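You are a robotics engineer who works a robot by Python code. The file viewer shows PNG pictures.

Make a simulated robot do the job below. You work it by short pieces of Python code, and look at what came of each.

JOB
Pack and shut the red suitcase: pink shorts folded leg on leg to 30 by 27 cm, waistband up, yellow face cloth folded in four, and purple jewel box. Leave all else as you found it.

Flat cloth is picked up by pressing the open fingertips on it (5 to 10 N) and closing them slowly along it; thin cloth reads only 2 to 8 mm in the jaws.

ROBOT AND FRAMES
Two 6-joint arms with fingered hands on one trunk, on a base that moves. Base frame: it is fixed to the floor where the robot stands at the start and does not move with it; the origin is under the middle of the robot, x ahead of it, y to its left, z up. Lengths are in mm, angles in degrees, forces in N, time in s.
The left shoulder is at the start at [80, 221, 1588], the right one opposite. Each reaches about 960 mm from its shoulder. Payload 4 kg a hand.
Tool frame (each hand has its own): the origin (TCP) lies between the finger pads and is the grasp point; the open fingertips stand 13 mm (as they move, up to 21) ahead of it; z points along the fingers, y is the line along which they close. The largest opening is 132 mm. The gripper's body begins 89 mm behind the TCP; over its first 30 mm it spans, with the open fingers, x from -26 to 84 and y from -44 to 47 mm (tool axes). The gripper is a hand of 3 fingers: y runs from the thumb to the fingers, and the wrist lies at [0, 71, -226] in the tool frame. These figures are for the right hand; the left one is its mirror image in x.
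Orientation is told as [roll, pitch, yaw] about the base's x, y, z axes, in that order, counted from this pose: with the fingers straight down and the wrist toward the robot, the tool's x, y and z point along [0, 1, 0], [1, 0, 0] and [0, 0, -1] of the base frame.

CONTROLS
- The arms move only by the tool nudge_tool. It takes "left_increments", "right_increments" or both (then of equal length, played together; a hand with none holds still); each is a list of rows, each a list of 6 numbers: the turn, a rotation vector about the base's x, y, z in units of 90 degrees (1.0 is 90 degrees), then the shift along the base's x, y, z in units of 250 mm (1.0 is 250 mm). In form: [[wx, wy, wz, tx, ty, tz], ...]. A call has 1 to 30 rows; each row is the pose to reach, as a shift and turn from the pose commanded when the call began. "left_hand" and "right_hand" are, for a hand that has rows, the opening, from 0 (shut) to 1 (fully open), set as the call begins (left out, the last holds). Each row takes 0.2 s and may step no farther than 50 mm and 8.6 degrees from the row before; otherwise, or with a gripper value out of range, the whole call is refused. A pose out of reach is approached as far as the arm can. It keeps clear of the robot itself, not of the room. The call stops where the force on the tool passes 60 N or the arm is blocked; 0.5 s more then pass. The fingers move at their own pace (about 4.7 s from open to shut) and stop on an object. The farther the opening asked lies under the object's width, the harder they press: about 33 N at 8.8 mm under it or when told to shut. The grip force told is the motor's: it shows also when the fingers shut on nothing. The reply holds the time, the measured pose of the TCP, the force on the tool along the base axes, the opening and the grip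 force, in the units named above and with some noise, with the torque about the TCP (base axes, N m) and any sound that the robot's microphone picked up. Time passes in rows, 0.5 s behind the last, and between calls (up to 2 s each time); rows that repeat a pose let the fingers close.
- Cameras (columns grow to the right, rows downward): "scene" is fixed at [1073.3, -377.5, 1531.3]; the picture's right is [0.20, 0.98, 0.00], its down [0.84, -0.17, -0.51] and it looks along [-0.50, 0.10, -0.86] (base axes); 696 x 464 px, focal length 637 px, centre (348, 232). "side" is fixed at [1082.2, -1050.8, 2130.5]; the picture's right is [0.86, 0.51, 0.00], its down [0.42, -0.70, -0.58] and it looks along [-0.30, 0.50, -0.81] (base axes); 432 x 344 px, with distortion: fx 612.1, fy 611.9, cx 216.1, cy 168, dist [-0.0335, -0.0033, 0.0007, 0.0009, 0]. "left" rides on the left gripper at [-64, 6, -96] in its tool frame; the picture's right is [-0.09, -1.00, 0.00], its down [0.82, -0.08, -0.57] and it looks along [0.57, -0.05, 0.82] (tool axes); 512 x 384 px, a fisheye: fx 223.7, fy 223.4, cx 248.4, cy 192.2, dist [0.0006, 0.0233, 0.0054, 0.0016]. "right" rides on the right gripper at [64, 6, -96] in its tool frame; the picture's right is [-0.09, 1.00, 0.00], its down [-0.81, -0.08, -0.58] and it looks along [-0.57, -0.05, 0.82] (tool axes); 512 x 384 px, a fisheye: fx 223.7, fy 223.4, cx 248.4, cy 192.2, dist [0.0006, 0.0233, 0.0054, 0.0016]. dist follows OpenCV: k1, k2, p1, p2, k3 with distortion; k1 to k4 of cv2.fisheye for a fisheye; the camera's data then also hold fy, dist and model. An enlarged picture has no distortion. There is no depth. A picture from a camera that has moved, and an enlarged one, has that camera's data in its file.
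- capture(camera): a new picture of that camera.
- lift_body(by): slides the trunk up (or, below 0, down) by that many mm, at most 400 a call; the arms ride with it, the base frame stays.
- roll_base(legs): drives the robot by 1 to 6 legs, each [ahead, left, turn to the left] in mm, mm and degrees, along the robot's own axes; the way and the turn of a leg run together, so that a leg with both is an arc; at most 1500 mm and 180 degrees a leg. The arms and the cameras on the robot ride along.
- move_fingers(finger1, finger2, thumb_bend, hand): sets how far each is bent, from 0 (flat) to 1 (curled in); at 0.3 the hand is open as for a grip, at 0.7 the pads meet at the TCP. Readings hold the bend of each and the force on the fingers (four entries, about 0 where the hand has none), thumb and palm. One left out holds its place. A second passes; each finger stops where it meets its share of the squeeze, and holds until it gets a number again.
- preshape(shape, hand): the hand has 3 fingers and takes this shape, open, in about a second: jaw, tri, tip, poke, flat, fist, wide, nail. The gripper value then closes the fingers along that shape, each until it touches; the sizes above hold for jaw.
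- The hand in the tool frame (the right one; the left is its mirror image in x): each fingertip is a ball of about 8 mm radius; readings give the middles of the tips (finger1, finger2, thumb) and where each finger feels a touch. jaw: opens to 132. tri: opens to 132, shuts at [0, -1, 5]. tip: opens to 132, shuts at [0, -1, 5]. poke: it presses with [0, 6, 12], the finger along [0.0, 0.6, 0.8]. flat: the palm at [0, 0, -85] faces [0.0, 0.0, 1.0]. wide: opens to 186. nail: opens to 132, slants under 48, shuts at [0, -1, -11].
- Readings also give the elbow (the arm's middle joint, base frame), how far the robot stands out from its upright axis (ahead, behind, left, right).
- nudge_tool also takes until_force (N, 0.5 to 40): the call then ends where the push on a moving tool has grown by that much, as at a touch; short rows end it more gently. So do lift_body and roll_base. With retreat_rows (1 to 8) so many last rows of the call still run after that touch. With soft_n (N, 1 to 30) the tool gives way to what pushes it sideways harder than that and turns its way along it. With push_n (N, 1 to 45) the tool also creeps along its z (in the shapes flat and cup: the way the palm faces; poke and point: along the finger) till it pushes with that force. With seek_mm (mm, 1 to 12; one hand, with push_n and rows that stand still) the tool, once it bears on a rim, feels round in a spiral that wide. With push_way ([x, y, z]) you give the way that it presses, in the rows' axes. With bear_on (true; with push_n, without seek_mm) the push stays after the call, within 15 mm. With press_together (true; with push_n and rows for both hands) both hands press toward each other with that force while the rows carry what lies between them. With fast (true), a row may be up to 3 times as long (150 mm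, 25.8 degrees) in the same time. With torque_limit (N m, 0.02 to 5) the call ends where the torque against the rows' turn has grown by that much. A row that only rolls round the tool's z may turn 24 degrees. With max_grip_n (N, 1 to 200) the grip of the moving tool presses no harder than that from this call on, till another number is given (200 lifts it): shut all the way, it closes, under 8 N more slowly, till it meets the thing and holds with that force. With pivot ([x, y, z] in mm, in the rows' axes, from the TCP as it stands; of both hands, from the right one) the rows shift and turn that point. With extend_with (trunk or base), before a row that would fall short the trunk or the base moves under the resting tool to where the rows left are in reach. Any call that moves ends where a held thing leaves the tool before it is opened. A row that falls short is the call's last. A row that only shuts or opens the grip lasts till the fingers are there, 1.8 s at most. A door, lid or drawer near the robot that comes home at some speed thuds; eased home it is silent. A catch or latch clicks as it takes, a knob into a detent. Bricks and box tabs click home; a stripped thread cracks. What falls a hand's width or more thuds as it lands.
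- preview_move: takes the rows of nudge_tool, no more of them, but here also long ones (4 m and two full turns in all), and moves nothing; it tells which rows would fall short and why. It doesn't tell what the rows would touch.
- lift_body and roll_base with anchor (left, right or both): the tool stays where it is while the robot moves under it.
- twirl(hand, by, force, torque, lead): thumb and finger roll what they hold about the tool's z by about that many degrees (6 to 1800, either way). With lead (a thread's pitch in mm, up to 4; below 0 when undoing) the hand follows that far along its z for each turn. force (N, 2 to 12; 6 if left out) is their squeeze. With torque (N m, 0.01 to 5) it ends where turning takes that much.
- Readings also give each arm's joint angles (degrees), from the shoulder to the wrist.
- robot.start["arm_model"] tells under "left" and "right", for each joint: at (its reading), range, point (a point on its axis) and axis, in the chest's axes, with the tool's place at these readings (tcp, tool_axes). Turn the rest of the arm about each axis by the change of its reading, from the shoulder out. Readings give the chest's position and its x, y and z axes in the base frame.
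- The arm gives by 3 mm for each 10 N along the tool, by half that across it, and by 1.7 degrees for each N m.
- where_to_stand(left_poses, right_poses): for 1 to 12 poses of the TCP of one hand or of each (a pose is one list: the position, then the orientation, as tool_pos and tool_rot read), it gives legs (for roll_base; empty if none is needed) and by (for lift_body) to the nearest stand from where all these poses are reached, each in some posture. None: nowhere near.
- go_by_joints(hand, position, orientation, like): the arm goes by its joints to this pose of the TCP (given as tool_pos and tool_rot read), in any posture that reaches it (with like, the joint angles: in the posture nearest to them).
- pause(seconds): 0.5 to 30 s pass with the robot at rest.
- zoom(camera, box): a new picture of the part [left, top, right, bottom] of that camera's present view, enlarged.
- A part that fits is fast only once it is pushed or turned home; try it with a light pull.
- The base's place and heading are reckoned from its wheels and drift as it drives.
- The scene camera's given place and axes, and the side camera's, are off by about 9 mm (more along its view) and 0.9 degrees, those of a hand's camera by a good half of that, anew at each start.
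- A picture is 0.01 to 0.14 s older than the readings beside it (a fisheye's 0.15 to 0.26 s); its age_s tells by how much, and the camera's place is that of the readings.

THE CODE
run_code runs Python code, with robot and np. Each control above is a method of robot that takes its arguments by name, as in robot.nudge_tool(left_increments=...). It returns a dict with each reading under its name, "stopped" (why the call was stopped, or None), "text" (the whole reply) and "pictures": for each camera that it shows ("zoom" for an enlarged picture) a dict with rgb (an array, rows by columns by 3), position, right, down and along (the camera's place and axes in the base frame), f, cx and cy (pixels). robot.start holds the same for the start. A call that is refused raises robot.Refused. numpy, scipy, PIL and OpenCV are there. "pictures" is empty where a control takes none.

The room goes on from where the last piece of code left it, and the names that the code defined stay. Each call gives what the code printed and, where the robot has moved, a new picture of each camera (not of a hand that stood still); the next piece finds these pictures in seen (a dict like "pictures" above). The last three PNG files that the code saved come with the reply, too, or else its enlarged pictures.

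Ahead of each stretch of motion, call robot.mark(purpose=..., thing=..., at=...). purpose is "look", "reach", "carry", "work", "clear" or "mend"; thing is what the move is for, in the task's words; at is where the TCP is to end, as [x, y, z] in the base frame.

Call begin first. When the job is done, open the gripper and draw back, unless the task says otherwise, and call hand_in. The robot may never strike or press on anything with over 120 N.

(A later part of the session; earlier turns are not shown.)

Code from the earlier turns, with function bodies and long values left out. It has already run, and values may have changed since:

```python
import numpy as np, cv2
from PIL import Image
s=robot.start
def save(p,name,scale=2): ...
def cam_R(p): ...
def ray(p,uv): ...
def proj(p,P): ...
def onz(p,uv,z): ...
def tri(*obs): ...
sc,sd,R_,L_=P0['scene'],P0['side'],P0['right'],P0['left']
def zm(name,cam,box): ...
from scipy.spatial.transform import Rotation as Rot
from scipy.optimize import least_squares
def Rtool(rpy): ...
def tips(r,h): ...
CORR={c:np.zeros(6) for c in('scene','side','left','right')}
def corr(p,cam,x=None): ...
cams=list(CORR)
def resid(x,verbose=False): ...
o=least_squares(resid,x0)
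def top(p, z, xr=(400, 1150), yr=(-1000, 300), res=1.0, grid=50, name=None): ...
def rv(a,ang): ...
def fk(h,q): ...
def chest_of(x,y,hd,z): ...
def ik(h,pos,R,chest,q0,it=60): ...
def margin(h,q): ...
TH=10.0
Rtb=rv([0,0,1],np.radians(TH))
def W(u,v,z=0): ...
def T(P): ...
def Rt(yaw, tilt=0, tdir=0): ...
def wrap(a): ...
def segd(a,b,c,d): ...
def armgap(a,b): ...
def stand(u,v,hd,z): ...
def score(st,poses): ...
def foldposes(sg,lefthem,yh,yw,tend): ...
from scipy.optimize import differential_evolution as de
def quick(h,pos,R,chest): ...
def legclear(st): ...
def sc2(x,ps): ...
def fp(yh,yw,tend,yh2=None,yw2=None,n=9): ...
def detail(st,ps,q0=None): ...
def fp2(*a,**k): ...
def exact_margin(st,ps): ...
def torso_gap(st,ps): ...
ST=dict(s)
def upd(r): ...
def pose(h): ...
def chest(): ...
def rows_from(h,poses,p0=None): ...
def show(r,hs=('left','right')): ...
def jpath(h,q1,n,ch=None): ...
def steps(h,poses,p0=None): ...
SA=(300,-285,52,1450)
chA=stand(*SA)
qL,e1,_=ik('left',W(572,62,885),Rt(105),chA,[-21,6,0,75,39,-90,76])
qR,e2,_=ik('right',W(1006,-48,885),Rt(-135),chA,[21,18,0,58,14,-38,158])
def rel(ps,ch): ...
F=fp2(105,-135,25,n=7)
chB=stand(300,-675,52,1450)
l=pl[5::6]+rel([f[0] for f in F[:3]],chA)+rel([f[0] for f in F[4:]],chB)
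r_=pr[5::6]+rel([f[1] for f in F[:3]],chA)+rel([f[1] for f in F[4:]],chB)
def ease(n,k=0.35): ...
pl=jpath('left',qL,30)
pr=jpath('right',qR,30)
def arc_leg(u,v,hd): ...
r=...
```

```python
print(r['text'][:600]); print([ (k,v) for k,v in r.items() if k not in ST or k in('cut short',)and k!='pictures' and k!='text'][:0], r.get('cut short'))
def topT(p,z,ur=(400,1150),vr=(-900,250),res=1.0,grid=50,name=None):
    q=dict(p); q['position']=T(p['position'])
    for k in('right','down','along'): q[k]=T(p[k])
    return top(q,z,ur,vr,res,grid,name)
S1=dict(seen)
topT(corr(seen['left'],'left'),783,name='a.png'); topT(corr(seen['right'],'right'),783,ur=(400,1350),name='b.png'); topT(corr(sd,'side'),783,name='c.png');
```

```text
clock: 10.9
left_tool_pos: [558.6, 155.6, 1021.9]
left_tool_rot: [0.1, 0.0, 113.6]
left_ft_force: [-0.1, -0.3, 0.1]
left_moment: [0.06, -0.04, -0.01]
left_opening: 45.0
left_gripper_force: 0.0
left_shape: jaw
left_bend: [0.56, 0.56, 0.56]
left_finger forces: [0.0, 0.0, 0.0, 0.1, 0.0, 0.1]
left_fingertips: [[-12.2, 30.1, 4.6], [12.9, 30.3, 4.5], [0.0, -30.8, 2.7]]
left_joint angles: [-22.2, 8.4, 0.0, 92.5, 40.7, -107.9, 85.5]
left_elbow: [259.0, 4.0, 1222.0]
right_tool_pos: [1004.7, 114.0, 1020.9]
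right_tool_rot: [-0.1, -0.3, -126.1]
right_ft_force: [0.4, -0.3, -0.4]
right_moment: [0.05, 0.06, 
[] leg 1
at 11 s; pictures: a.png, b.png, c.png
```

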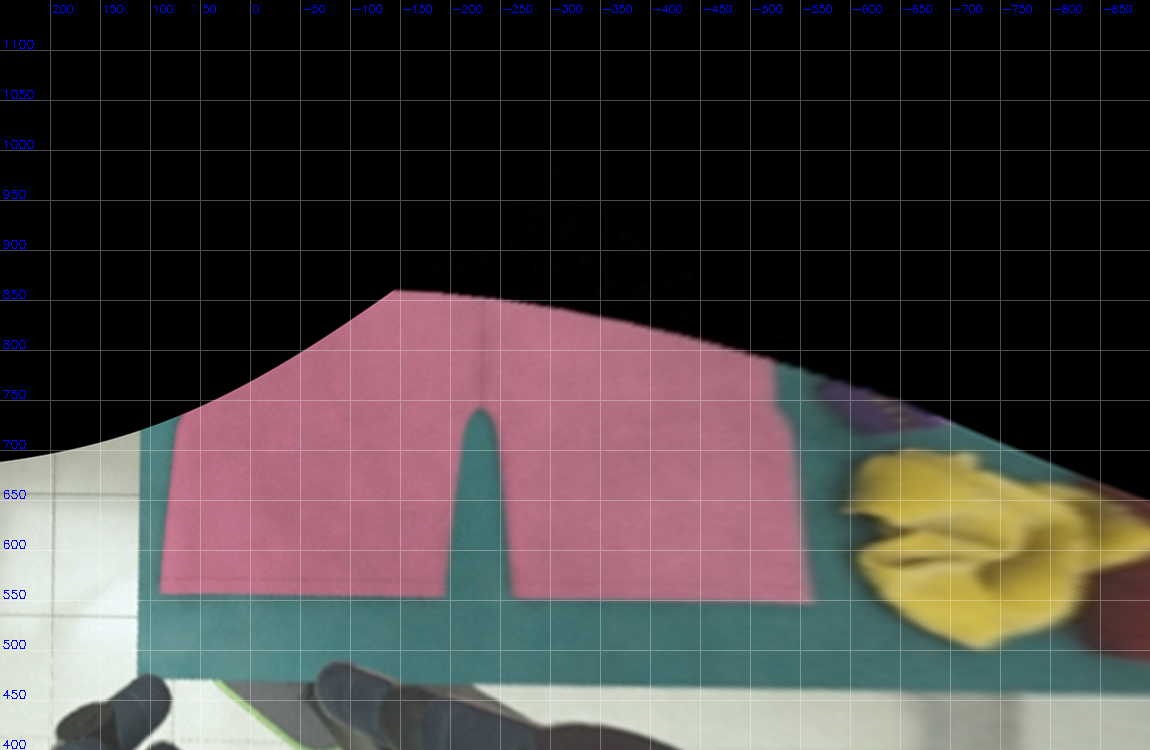

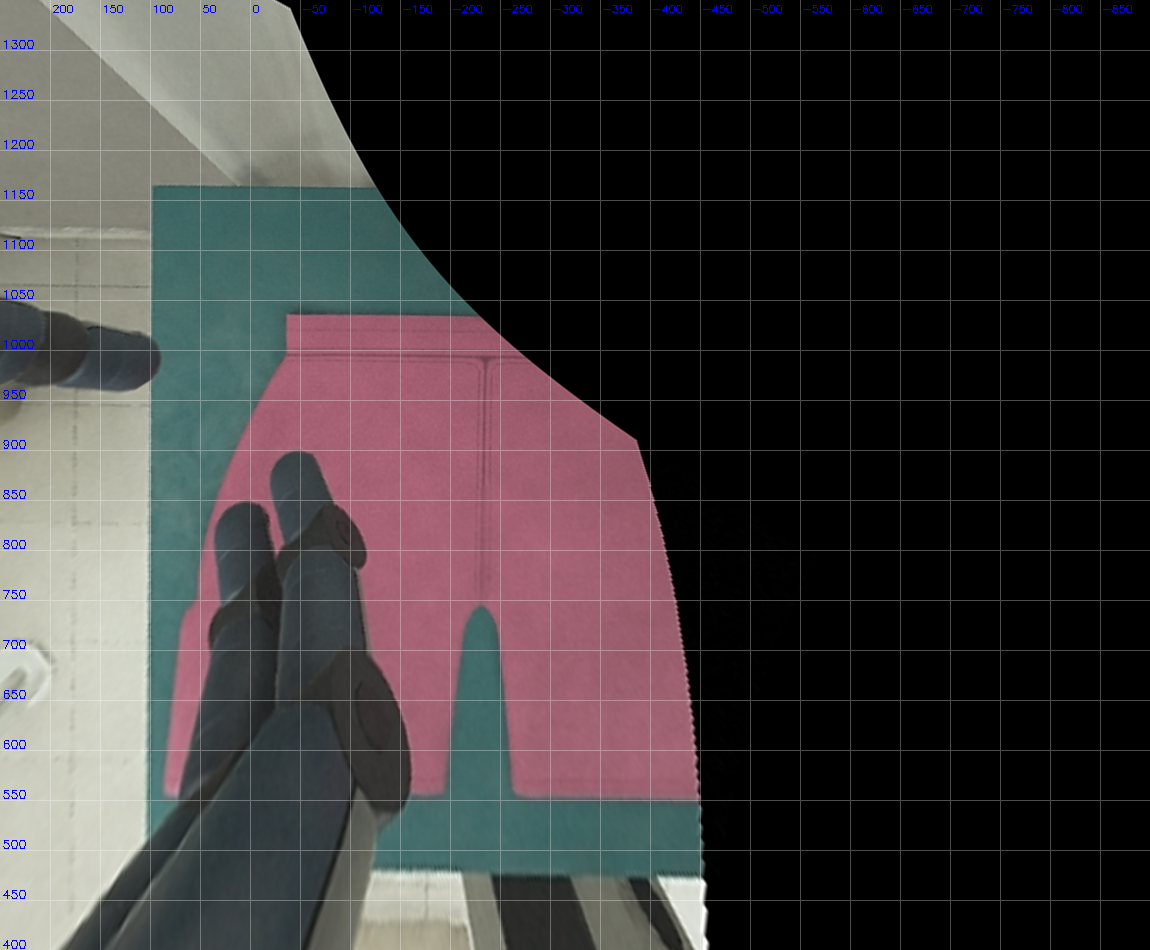

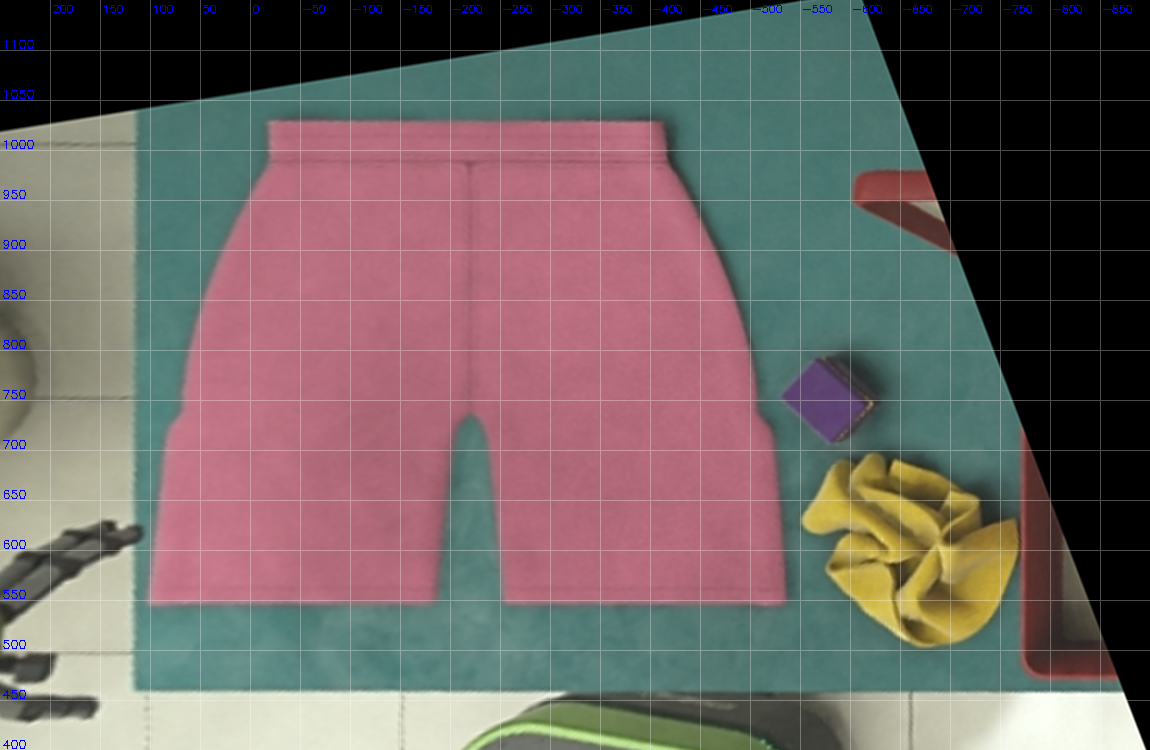

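```python
r=upd(robot.lift_body(by=-137)); show(r)
```

```text
t 13.1 stopped: None | base [343.3, -231.8, 61.3] chest z 1450.3
  left T [576.7  56.2 886.4] rot [0.1, 0.0, 113.6] F [-0.4, -0.1, 0.6] open 45.0 grip 0.1 ff [0.1, 0.1, 0.1, 0.1, 0.0, 0.0] tips [[-12.2, 30.1, 4.6], [12.9, 30.3, 4.5], [0.0, -30.8, 2.7]] q [-22.2, 8.4, 0.0, 92.6, 40.7, -108.0, 85.6]
  right T [1009.  -62.  885.] rot [-0.1, -0.2, -126.1] F [0.1, -0.3, 0.0] open 44.9 grip 0.1 ff [0.0, 0.0, 0.1, 0.0, 0.0, 0.0] tips [[11.6, 29.9, 4.5], [-11.6, 29.6, 5.2], [-0.1, -31.5, 4.7]] q [21.0, 19.5, 0.0, 77.3, 10.6, -58.2, 163.6]
at 13 s; pictures: scene, right, left, side
```

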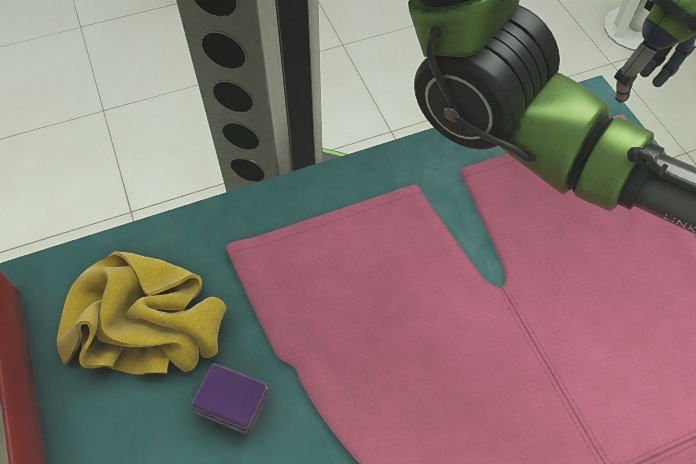

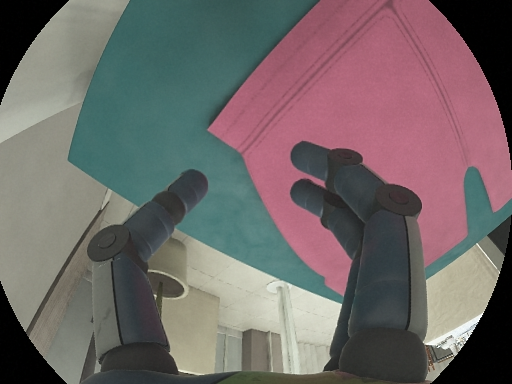

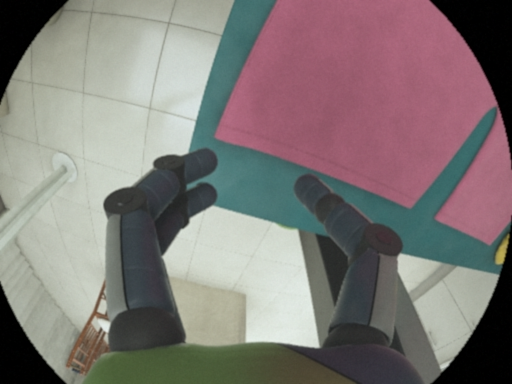

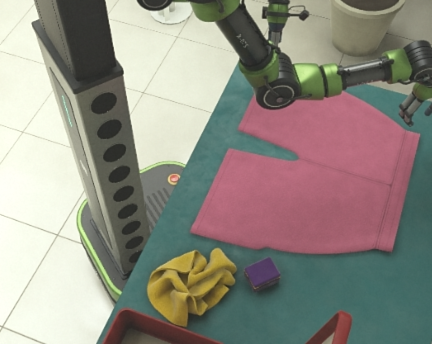

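```python
from scipy.spatial import cKDTree
from scipy import ndimage as ndi
S2=dict(seen); r2=dict(r)
def masks(p):
    im=np.asarray(p['rgb']).astype(np.uint8); hsv=cv2.cvtColor(cv2.GaussianBlur(im,(3,3),0),cv2.COLOR_RGB2HSV).astype(int); H,S_,V=hsv[...,0],hsv[...,1],hsv[...,2]
    pink=(H>158)&(H<176)&(S_>60)&(S_<150)&(V>90); teal=(H>78)&(H<100)&(S_>60)&(V>45); yel=(H>15)&(H<35)&(S_>120)&(V>50)
    return pink,teal,yel
def edge_between(p,kind='pink'):
    pink,teal,yel=masks(p); im=cv2.GaussianBlur(np.asarray(p['rgb']).astype(np.float32),(3,3),0)
    a=pink if kind=='pink' else yel
    f=(im[...,0]-im[...,1])/(im[...,0]+im[...,1]+1)
    near=ndi.binary_dilation(ndi.binary_opening(a,iterations=2),iterations=3)&ndi.binary_dilation(ndi.binary_opening(teal,iterations=1),iterations=3)
    lv=0.5*(np.median(f[a])+np.median(f[teal]))+0.04; g=f-lv; out=[]
    m=(g[:,:-1]*g[:,1:]<0)&near[:,:-1]; y,x=np.nonzero(m); out.append(np.c_[x+g[y,x]/(g[y,x]-g[y,x+1]),y])
    m=(g[:-1]*g[1:]<0)&near[:-1]; y,x=np.nonzero(m); out.append(np.c_[x,y+g[y,x]/(g[y,x]-g[y+1,x])])
    return np.vstack(out)+0.5
E={n:edge_between(p) for n,p in dict(sd=sd,sc=sc,L0=L_,R0=R_,L1=S1['left'],R1=S1['right'],L2=S2['left'],R2=S2['right']).items()}
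PIC=dict(sd=(sd,'side',0),sc=(sc,'scene',0),L0=(L_,'left',0),R0=(R_,'right',0),L1=(S1['left'],'left',1),R1=(S1['right'],'right',1),L2=(S2['left'],'left',1),R2=(S2['right'],'right',1))
print({k:len(v) for k,v in E.items()})
def toT(P,od):  # odom point -> table frame
    return T(P)@rv([0,0,1],np.radians(od[2])).T+[od[0],od[1],0]
def cont(n,x):
    p,c,k=PIC[n]; q=corr(p,c,x[6*cams.index(c):6*cams.index(c)+6]); P=onz(q,E[n],x[24]+3); D=np.linalg.norm(P-q['position'],axis=1)
    return toT(P,x[-3:] if k else (0,0,0))[:,:2],D
tl2,tr2=tips(r2,'left'),tips(r2,'right')
known2=[('left',S2['left'],(203.5,161),tl2[0]),('left',S2['left'],(203,195.5),tl2[1]),('left',S2['left'],(308,187),tl2[2]),
        ('right',S2['right'],(305,157),tr2[0]),('right',S2['right'],(303,192),tr2[1]),('right',S2['right'],(194,183),tr2[2])]
x=np.r_[o.x,-6,11,0.0]
for it in range(6):
    ref,_=cont('sd',x); tree=cKDTree(ref); assoc={}
    nn=tree.query(ref,8)[1]; nrm=np.array([np.linalg.svd(ref[i]-ref[i].mean(0))[2][1] for i in nn])
    for n in E:
        if n=='sd': continue
        P,D=cont(n,x); d,i=tree.query(P); ok=np.nonzero(d<(20 if it<2 else 6))[0][::3]; assoc[n]=(ok,nn[i[ok]],nrm[i[ok]])
    def res2(x):
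        rr=list(resid(x[:-3])); ref,_=cont('sd',x)
        for n,(ok,i,N) in assoc.items():
            P,D=cont(n,x); e=((P[ok]-ref[i].mean(1))*N).sum(1); sig=(4 if n=='sc' else 2+D[ok]/60)
            rr+=list(e/sig)
        for c,p,uv,X in known2:
            q=corr(p,c,x[6*cams.index(c):6*cams.index(c)+6]); rr+=list(np.cross(ray(q,uv)[0],X-q['position'])/1.0)
        return np.array(rr)
    o2=least_squares(res2,x,loss='soft_l1'); x=o2.x
print(x[:24].reshape(4,6).round(2),x[24],x[-3:])
ref,_=cont('sd',x); tree=cKDTree(ref)
for n in E: print(n,np.median(tree.query(cont(n,x)[0])[0]).round(1),end='; ')
for c,p,uv,X in known2:
    q=corr(p,c,x[6*cams.index(c):6*cams.index(c)+6]); print(c,uv,proj(q,X).round(1))
XC=x.copy()
```

```text
{'sd': 950, 'sc': 1316, 'L0': 701, 'R0': 147, 'L1': 838, 'R1': 738, 'L2': 909, 'R2': 740}
[[-1.000e-02  1.010e+00 -1.600e-01  4.130e+00 -4.100e-01 -1.210e+00]
 [-4.000e-01 -1.000e-01  1.200e-01 -5.800e-01 -2.370e+00  1.562e+01]
 [ 3.200e-01 -9.400e-01  8.000e-02 -1.820e+00  3.300e-01 -1.039e+01]
 [-2.200e-01 -2.300e-01 -7.000e-02 -5.500e-01  1.050e+00 -1.030e+00]] 780.3921841022916 [-5.701852   -1.02100843  0.8116369 ]
sd 0.0; sc 0.8; L0 1.1; R0 1.1; L1 1.2; R1 1.2; L2 1.0; R2 1.1; left (203.5, 161) [[203.5 159.9]]
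left (203, 195.5) [[204.2 196.5]]
left (308, 187) [[307.2 188.3]]
right (305, 157) [[305.3 155.7]]
right (303, 192) [[302.8 192. ]]
right (194, 183) [[192.  183.9]]
at 13 s; pictures: none, as the robot has not moved
```

```python
for i,c in enumerate(cams): CORR[c]=XC[6*i:6*i+6].copy()
OD=XC[-3:].copy(); ZT=780.4; Rtb0=rv([0,0,1],np.radians(10.))
def setod(od):
    global OD,Rtb,TH
    OD=np.array(od,float); TH=10-OD[2]; Rtb=rv([0,0,1],np.radians(TH))
def W(u,v,z=0): return Rtb@np.array([u-OD[0],v-OD[1],z],float)
def T(P): return np.array(P,float)@Rtb+[OD[0],OD[1],0]
setod(OD)
def cam(p,name,parent=None):
    # corrected camera in the table frame; for a hand camera's zoom give its parent fisheye picture
    x=CORR[name]; Rp=cam_R(p if parent is None else parent); Rn=Rot.from_rotvec(np.radians(x[:3])).as_matrix().T@Rp
    Rq=cam_R(p)@Rp.T@Rn; pos=np.array(p['position'])+x[3:]@Rp; q=dict(p)
    if name in('scene','side'): q['position']=pos@Rtb0; Rq=Rq@Rtb0
    else: q['position']=T(pos); Rq=Rq@Rtb
    q['right'],q['down'],q['along']=Rq; return q
def tv(p,name,z=783.5,ur=(400,1150),vr=(-900,250),res=1.0,grid=50,file=None,parent=None): return top(cam(p,name,parent),z,ur,vr,res,grid,file)
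def basepos():
    x,y,h=ST['robot x, y, heading']; p=T([x,y,0]); return np.array([p[0],p[1],h-TH,ST['chest position'][2]])
print(basepos(),T(tips(ST,'left')).round(),T(tips(ST,'right')).round())
tv(S2['left'],'left',ur=(480,700),vr=(-100,150),res=.3,grid=20,file='a.png'); tv(S2['right'],'right',ur=(880,1100),vr=(-170,80),res=.3,grid=20,file='b.png');
```

```text
[ 296.17918347 -284.66509955   52.1116369  1450.3       ] [[574.  96. 882.]
 [550.  89. 882.]
 [578.  34. 884.]] [[ 991.  -78.  881.]
 [ 975.  -61.  880.]
 [1026.  -27.  880.]]
at 13 s; pictures: a.png, b.png
```

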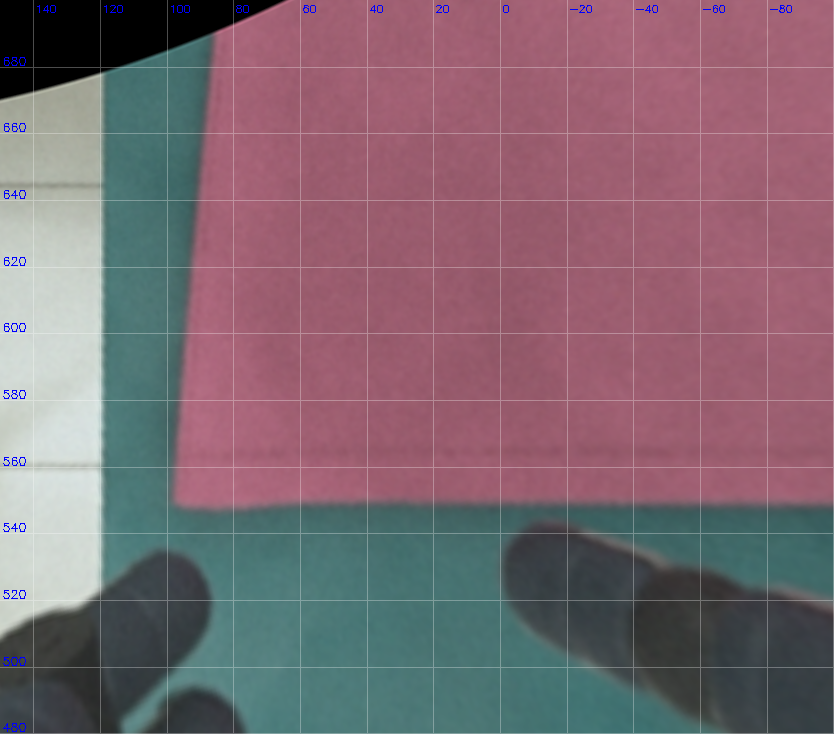

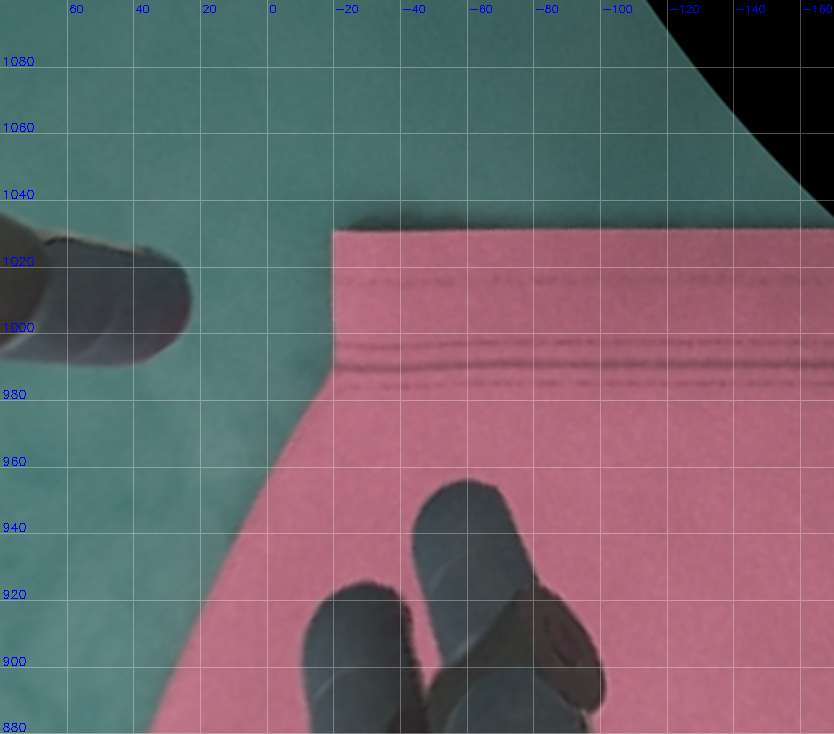

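```python
from scipy.spatial.transform import Slerp
def PT(u,v,z,yaw,tilt=0,tdir=0): return W(u,v,z),Rt(yaw,tilt,tdir)
def path(h,wps,n,k=0.7,p0=None):
    # smooth path through way points, n rows
    from scipy.interpolate import PchipInterpolator
    A=[pose(h) if p0 is None else p0]+list(wps); P=np.array([a[0] for a in A]); Rs=Rot.from_matrix(np.array([a[1] for a in A]))
    d=np.maximum(np.linalg.norm(np.diff(P,axis=0),axis=1),4*np.degrees((Rs[1:]*Rs[:-1].inv()).magnitude()))+1e-3
    s_=np.r_[0,np.cumsum(d)]/d.sum(); t=np.clip(ease(n,k),0,s_[-1])
    return list(zip(PchipInterpolator(s_,P)(t),Slerp(s_,Rs)(t).as_matrix()))
def nrows(h,wps,v,w=6.0):
    A=[pose(h)]+list(wps); L=0
    for a,b in zip(A[:-1],A[1:]): L+=max(np.linalg.norm(b[0]-a[0])/v,np.degrees(Rot.from_matrix(b[1]@a[1].T).magnitude())/w)
    return int(np.clip(np.ceil(L),2,30))
def go(L=None,R=None,v=22,n=None,k=0.7,lh=None,rh=None,quiet=False,**kw):
    D={h:w for h,w in(('left',L),('right',R)) if w is not None}
    n=n or max(nrows(h,w,v) for h,w in D.items()); a={}
    for h,w in D.items(): a[h+'_increments']=rows_from(h,path(h,w,n,k))
    if lh is not None: a['left_hand']=lh
    if rh is not None: a['right_hand']=rh
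    r=upd(robot.nudge_tool(**a,**kw))
    if not quiet: show(r,tuple(D))
    return r
def hold(hs,n=3,lh=None,rh=None,**kw):
    a={h+'_increments':[[0]*6]*n for h in hs}
    if lh is not None: a['left_hand']=lh
    if rh is not None: a['right_hand']=rh
    r=upd(robot.nudge_tool(**a,**kw)); show(r,hs); return r
B=('left','right')
r=go(L=[PT(575,57,802,103)],R=[PT(1001,-53,802,-128)],n=6)
r=hold(B,6,push_n=7)
```

```text
t 14.9 stopped: None | base [343.4, -231.8, 61.3] chest z 1450.5
  left T [574.2  57.1 801.2] rot [-0.2, -0.2, 112.3] F [-0.2, -0.2, 0.5] open 45.0 grip 0.1 ff [0.0, 0.0, 0.0, 0.1, 0.0, 0.0] tips [[-12.2, 30.1, 4.6], [12.9, 30.3, 4.5], [0.0, -30.8, 2.7]] q [-23.3, 9.3, 0.0, 77.3, 38.5, -96.8, 75.8]
  right T [1000.2  -53.3  801.5] rot [0.0, 0.0, -119.0] F [0.4, 0.2, 0.8] open 44.9 grip 0.2 ff [0.0, 0.0, 0.0, 0.0, 0.0, 0.1] tips [[11.6, 29.9, 4.5], [-11.6, 29.6, 5.2], [-0.1, -31.5, 4.7]] q [22.1, 20.8, 0.0, 61.3, 19.8, -45.9, 148.5]
t 16.4 stopped: None | base [343.3, -231.8, 61.3] chest z 1450.6
  left T [574.1  56.7 795.9] rot [-0.2, -0.2, 112.2] F [-0.6, -0.3, 7.5] open 45.4 grip 0.0 ff [0.0, 0.1, 0.0, 0.1, 0.1, 0.0] tips [[-12.2, 30.1, 4.6], [12.9, 30.3, 4.5], [0.0, -30.8, 2.7]] q [-23.4, 9.6, 0.0, 75.9, 38.4, -96.0, 75.1]
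  right T [1000.3  -53.3  796.2] rot [0.1, 0.0, -119.0] F [-0.3, -0.6, 7.1] open 45.4 grip 0.0 ff [0.0, 0.0, 0.1, 0.0, 0.1, 0.1] tips [[11.6, 29.9, 4.5], [-11.6, 29.6, 5.2], [-0.1, -31.5, 4.7]] q [22.1, 21.3, 0.0, 59.5, 20.1, -44.6, 148.0]
at 16 s; pictures: scene, right, left, side
```

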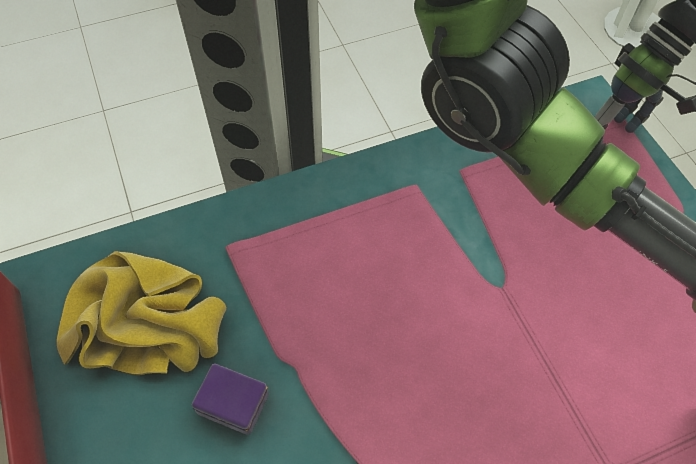

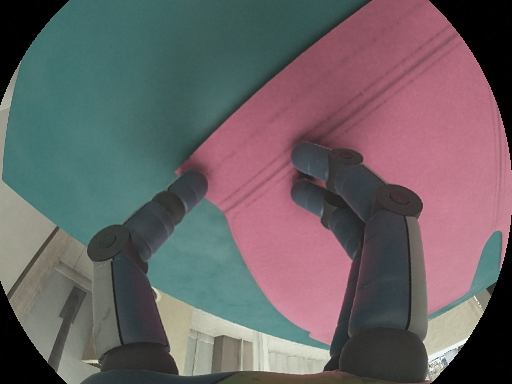

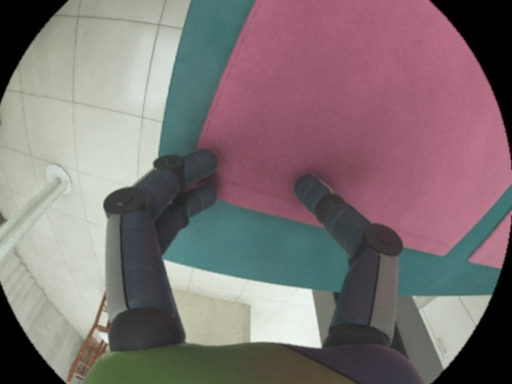

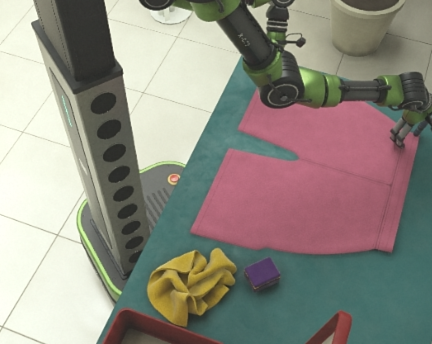

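```python
r=hold(B,4,lh=0,rh=0,push_n=7)
```

```text
t 20.9 stopped: None | base [343.4, -231.8, 61.3] chest z 1450.5
  left T [575.2  56.7 795.2] rot [-0.3, 0.0, 112.3] F [0.5, -1.5, 8.6] open 4.1 grip 33.0 ff [0.0, 0.0, 0.0, 0.0, 0.0, 0.1] tips [[-11.7, 1.8, 5.1], [11.5, -0.6, 4.1], [0.4, -16.4, 2.9]] q [-23.3, 9.8, 0.0, 75.5, 38.6, -95.8, 74.9]
  right T [999.5 -53.5 795.5] rot [0.0, -0.1, -119.1] F [-1.7, -1.0, 6.1] open 7.9 grip 32.7 ff [0.0, 0.0, 0.0, 0.1, 0.0, 0.1] tips [[11.6, 18.6, 4.1], [-12.3, 16.7, 4.2], [0.3, 5.6, -2.6]] q [22.1, 21.3, 0.0, 59.3, 20.1, -44.6, 148.0]
at 21 s; pictures: scene, right, left, side
```

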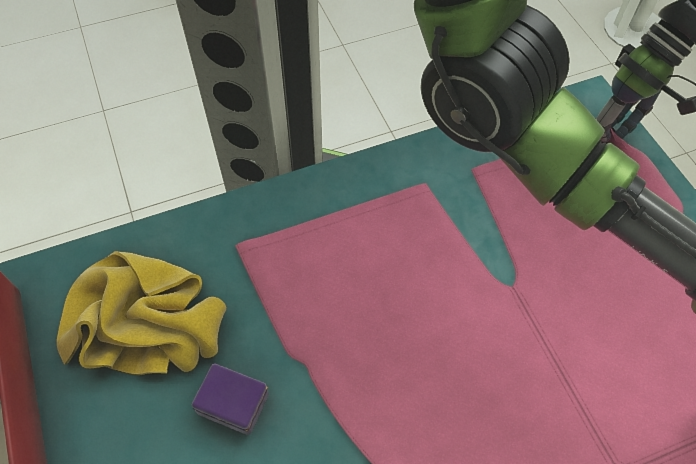

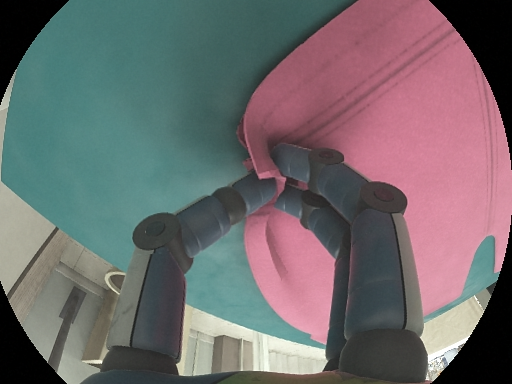

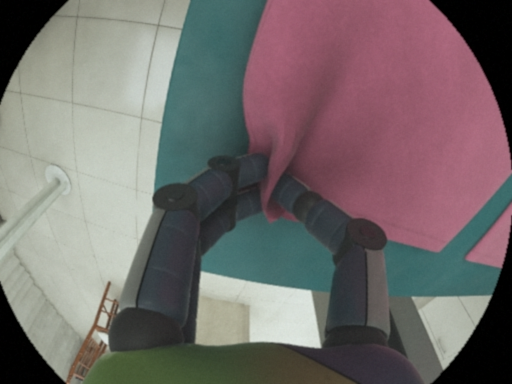

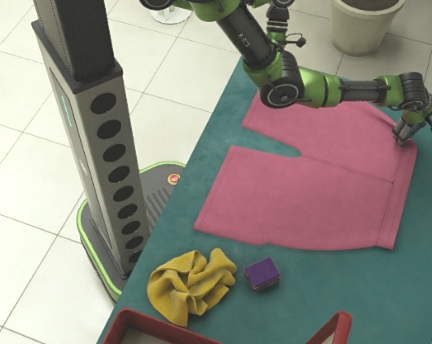

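```python
tv(seen['side'],'side',file='a.png'); tv(seen['scene'],'scene',file='b.png')
zr=robot.zoom(camera='right',box=[200,110,330,240])['pictures']['zoom']; zl=robot.zoom(camera='left',box=[210,110,340,240])['pictures']['zoom']
Image.fromarray(np.hstack([zl['rgb'],zr['rgb']]).astype(np.uint8)).save('c.png')
print(T(tips(ST,'left')).round(),T(tips(ST,'right')).round())
```

```text
[[586.  61. 790.]
 [564.  53. 791.]
 [579.  41. 792.]] [[997. -75. 791.]
 [980. -59. 791.]
 [996. -58. 798.]]
at 21 s; pictures: a.png, b.png, c.png
```

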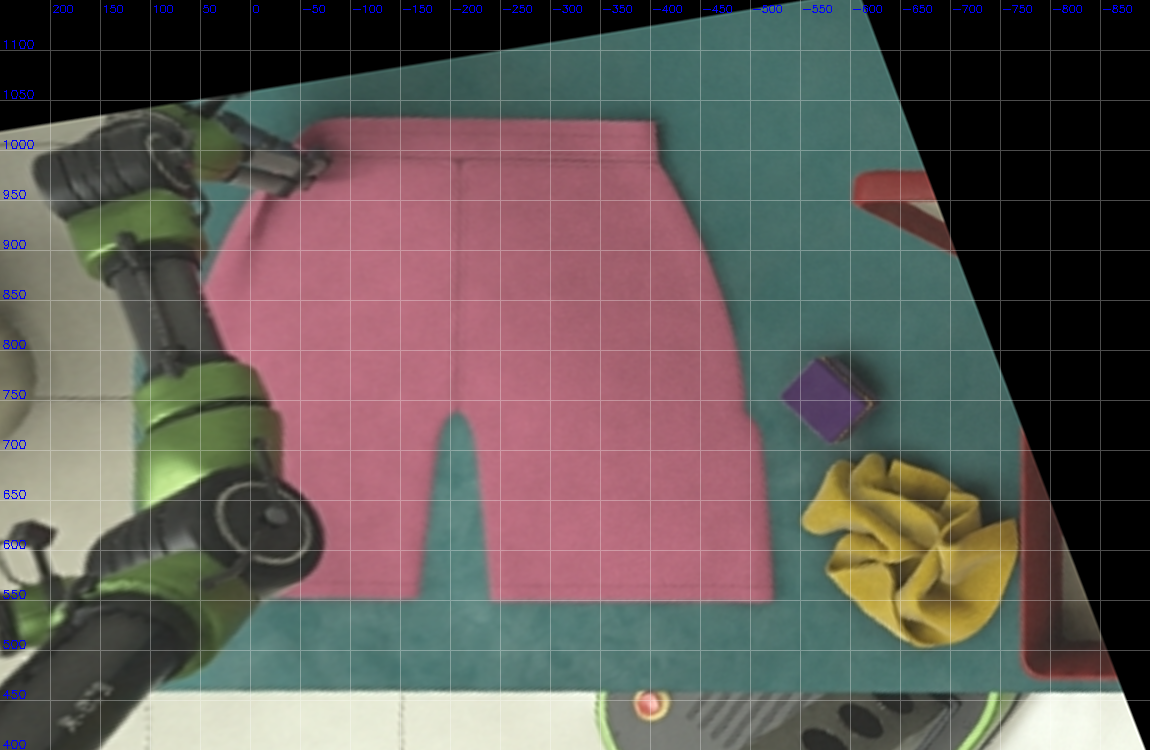

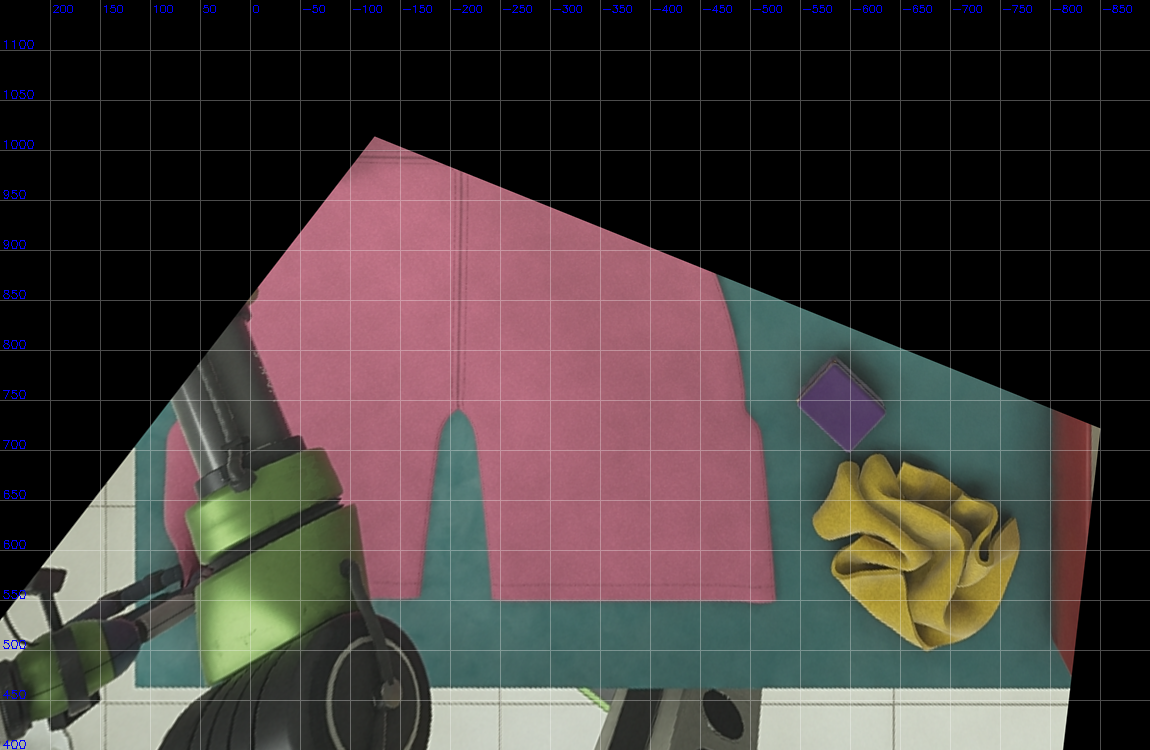

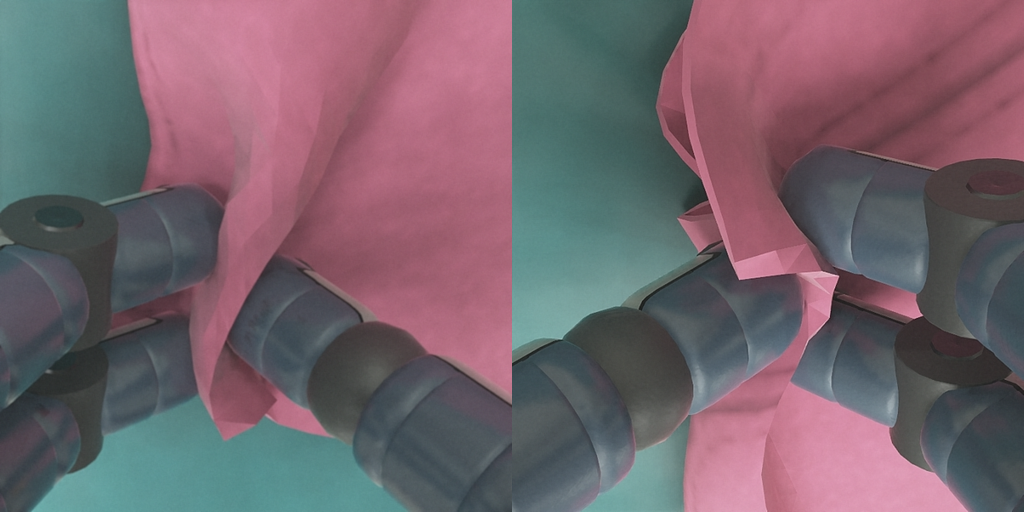

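```python
def foldpose(th,tend=30):
    c,s_=np.cos(np.radians(th)),np.sin(np.radians(th)); k=th/180
    hem=PT(575,-197+254*c,795+135*s_+12*k,103-5*k,tend*k,-90); wa=PT(1000+4*k,-200+147*c,795+85*s_+12*k,-128+8*k,tend*k,-90)
    return hem,wa
q0={h:ST[h+'_joint angles'] for h in B}; bp=basepos()
q=detail(bp,[foldpose(t) for t in(30,60,80)],q0)
for dv in(-150,-220,-300):
    print(dv); detail(bp+[0,dv,0,0],[foldpose(t) for t in(80,100,125,150,180)],q)
```

```text
l e0 re 167 elz1082 q[ -30    6   92   36 -102   86] r e0 re  93 elz1105 q[ 27  17  71  27 -52 144] gap 335
 l e0 re 223 elz1079 q[ -45    3  105   31 -102  102] r e0 re 128 elz1094 q[ 35  13  82  36 -61 136] gap 252
 l e0 re 233 elz1079 q[-59   4 107  25 -99 114] r e0 re 142 elz1090 q[ 42  11  85  43 -66 130] gap 177
-150
 l e0 re 225 elz1081 q[ -38    6  105   29 -108   95] r e0 re 104 elz1108 q[ 25  19  74  35 -53 143] gap 277
 l e0 re 236 elz1079 q[ -52    4  108   23 -103  107] r e0 re 120 elz1098 q[ 32  15  79  42 -57 135] gap 211
 l e0 re 209 elz1082 q[-69   6 102  16 -96 119] r e0 re 120 elz1092 q[ 41  12  79  52 -62 124] gap 131
 l e0 re 155 elz1089 q[-80  10  89  10 -87 126] r e0 re 101 elz1092 q[ 48  12  73  62 -65 113] gap 82
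 l e0 re  89 elz1101 q[-86  16  70   5 -76 129] r e0 re  61 elz1099 q[ 53  15  60  71 -66  98] gap 104
-220
 l e0 re 207 elz1086 q[ -29    9  101   29 -112   87] r e0 re  75 elz1128 q[ 19  25  65  31 -47 148] gap 313
 l e0 re 231 elz1080 q[ -42    5  107   25 -107   98] r e0 re  97 elz1111 q[ 25  19  72  39 -51 141] gap 255
 l e0 re 221 elz1079 q[-59   4 104  18 -99 110] r e0 re 106 elz1099 q[ 33  15  75  50 -54 129] gap 180
 l e0 re 177 elz1082 q[-72   6  94  12 -90 118] r e0 re  93 elz1096 q[ 39  13  71  60 -57 117] gap 124
 l e0 re 115 elz1088 q[-78  10  78   7 -79 122] r e0 re  58 elz1101 q[ 44  16  59  73 -58 101] gap 122
-300
 l e0 re 175 elz1097 q[ -20   14   94   28 -114   78] r e0 re  34 elz1168 q[ 12  35  48  29 -38 152] gap 345
 l e0 re 214 elz1084 q[ -31    8  103   25 -111   88] r e0 re  63 elz1135 q[ 17  27  60  36 -43 146] gap 296
 l e0 re 222 elz1079 q[ -48    3  105   20 -103   99] r e0 re  80 elz1114 q[ 24  21  67  47 -46 134] gap 233
 l e0 re 192 elz1078 q[-61   3  98  14 -93 108] r e0 re  75 elz1106 q[ 30  18  65  59 -48 121] gap 178
 l e0 re 136 elz1081 q[-68   5  84   8 -81 112] r e0 re  45 elz1111 q[ 34  19  53  75 -49 102] gap 166
at 21 s; pictures: none, as the robot has not moved
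```

```python
robot.mark(purpose='work',thing='pink shorts',at=W(575,-451,807).tolist())
r=go(L=[PT(575,40,840,103,2,-90),PT(575,-10,890,102,6,-90),PT(575,-62,915,102,10,-90)],R=[PT(1000,-58,818,-128,2,-90),PT(1000,-70,842,-127,6,-90),PT(1000,-85,857,-126,10,-90)],n=10)
```

```text
t 23.5 stopped: None | base [343.3, -231.8, 61.3] chest z 1450.5
  left T [574.6 -62.3 912.3] rot [-1.7, -9.9, 111.4] F [0.3, 0.8, -0.5] open 3.8 grip 32.7 ff [0.0, 0.0, 0.0, 0.0, 0.2, 0.0] tips [[-12.9, 0.4, 5.5], [11.5, -0.6, 4.1], [0.4, -16.4, 2.9]] q [-44.4, 2.5, 0.0, 105.5, 30.6, -101.7, 102.2]
  right T [1001.1  -85.1  854.1] rot [-5.8, 8.2, -117.0] F [-0.3, -0.4, -0.2] open 7.7 grip 32.9 ff [0.1, 0.0, 0.0, 0.0, 0.0, 0.1] tips [[11.6, 18.6, 4.1], [-12.3, 16.7, 4.2], [0.3, 5.6, -2.6]] q [29.9, 14.5, 0.0, 77.0, 34.2, -54.9, 139.0]
at 24 s; pictures: scene, right, left, side
```

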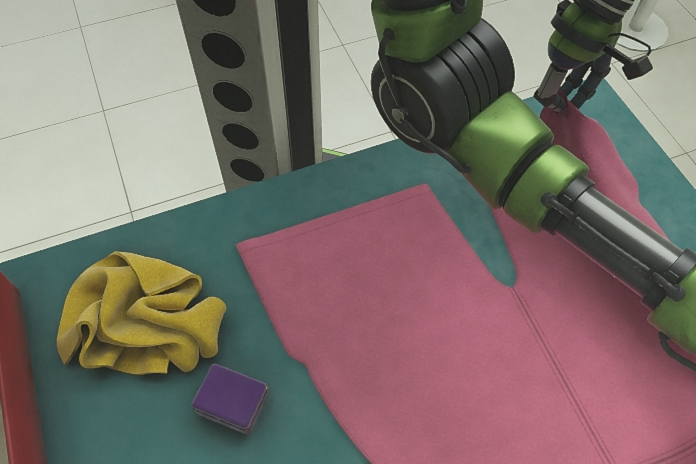

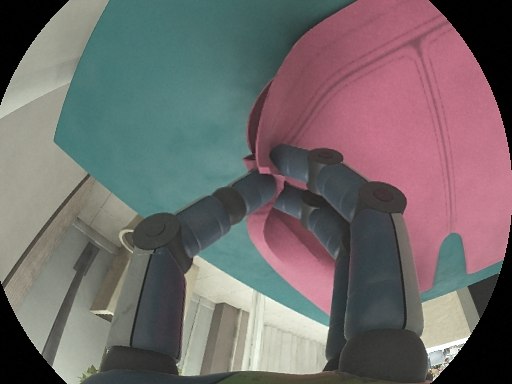

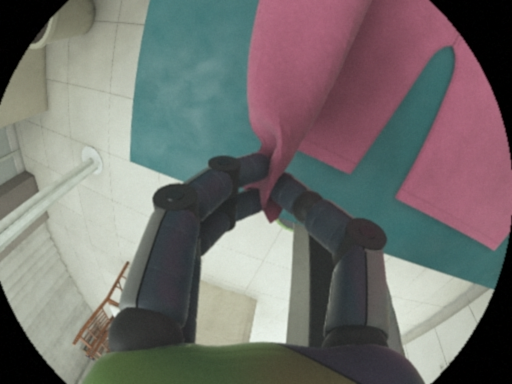

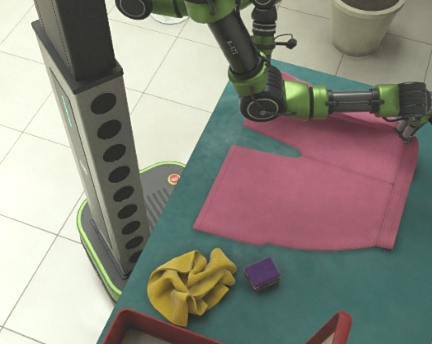

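```python
bp=basepos(); leg=arc_leg(bp[0],bp[1]-235,bp[2]); leg[2]=0.0; print(leg)
r=upd(robot.roll_base(legs=[leg])); show(r); print(basepos())
```

```text
[-185.4640753446709, -144.31935683249907, 0.0]
t 26.7 stopped: None | base [382.5, -463.8, 61.0] chest z 1450.4
  left T [ 574.3 -295.2  911.8] rot [-1.6, -9.7, 111.5] F [0.4, 0.6, 0.0] open 3.8 grip 32.9 ff [0.0, 0.0, 0.1, 0.0, 0.0, 0.0] tips [[-12.9, 0.4, 5.5], [11.5, -0.6, 4.1], [0.4, -16.4, 2.9]] q [-44.3, 2.5, 0.0, 105.5, 30.7, -101.8, 102.1]
  right T [1000.7 -317.1  853.6] rot [-5.8, 8.2, -116.9] F [-0.3, -0.1, 0.1] open 7.7 grip 33.0 ff [0.1, 0.0, 0.1, 0.0, 0.0, 0.1] tips [[11.6, 18.6, 4.1], [-12.3, 16.7, 4.2], [0.3, 5.6, -2.6]] q [29.8, 14.5, 0.0, 76.9, 34.2, -54.8, 139.0]
[ 297.83027597 -519.94772512   51.8116369  1450.4       ]
at 27 s; pictures: scene, right, left, side
```

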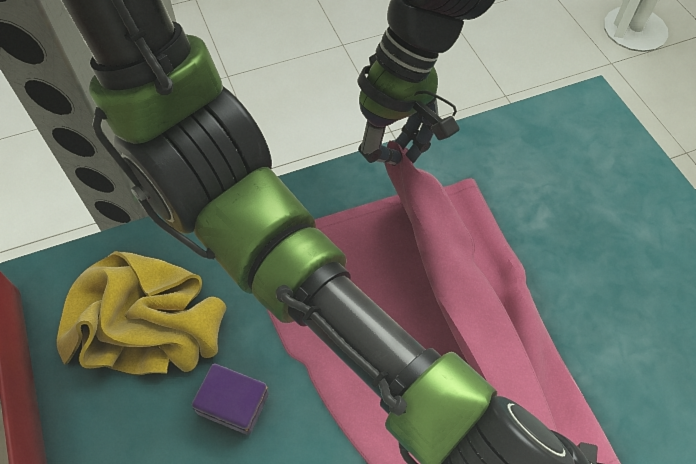

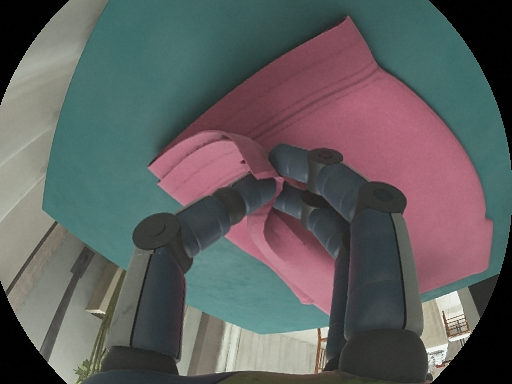

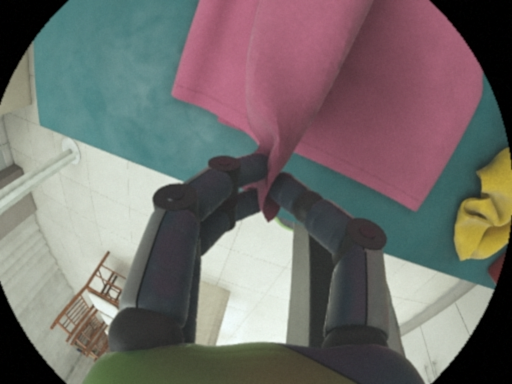

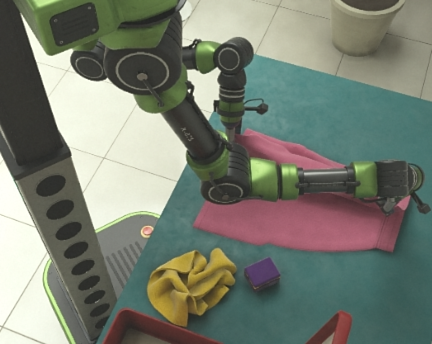

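```python
def save2(ims,f): 
    H=max(i.shape[0] for i in ims); Image.fromarray(np.hstack([np.pad(np.asarray(i).astype(np.uint8),((0,H-i.shape[0]),(0,6),(0,0))) for i in ims])).save(f)
kw=dict(ur=(430,1180),vr=(-650,-50),res=1.0)
save2([tv(seen['side'],'side',**kw),tv(seen['scene'],'scene',**kw)],'a.png')
save2([tv(seen['left'],'left',**kw),tv(seen['right'],'right',**kw)],'b.png')
def big(p,sc_=2.5): return cv2.resize(np.asarray(p['rgb']).astype(np.uint8),None,fx=sc_,fy=sc_,interpolation=cv2.INTER_CUBIC)
save2([big(seen['right'],2.5)],'c.png')
```

```text
at 27 s; pictures: a.png, b.png, c.png
```

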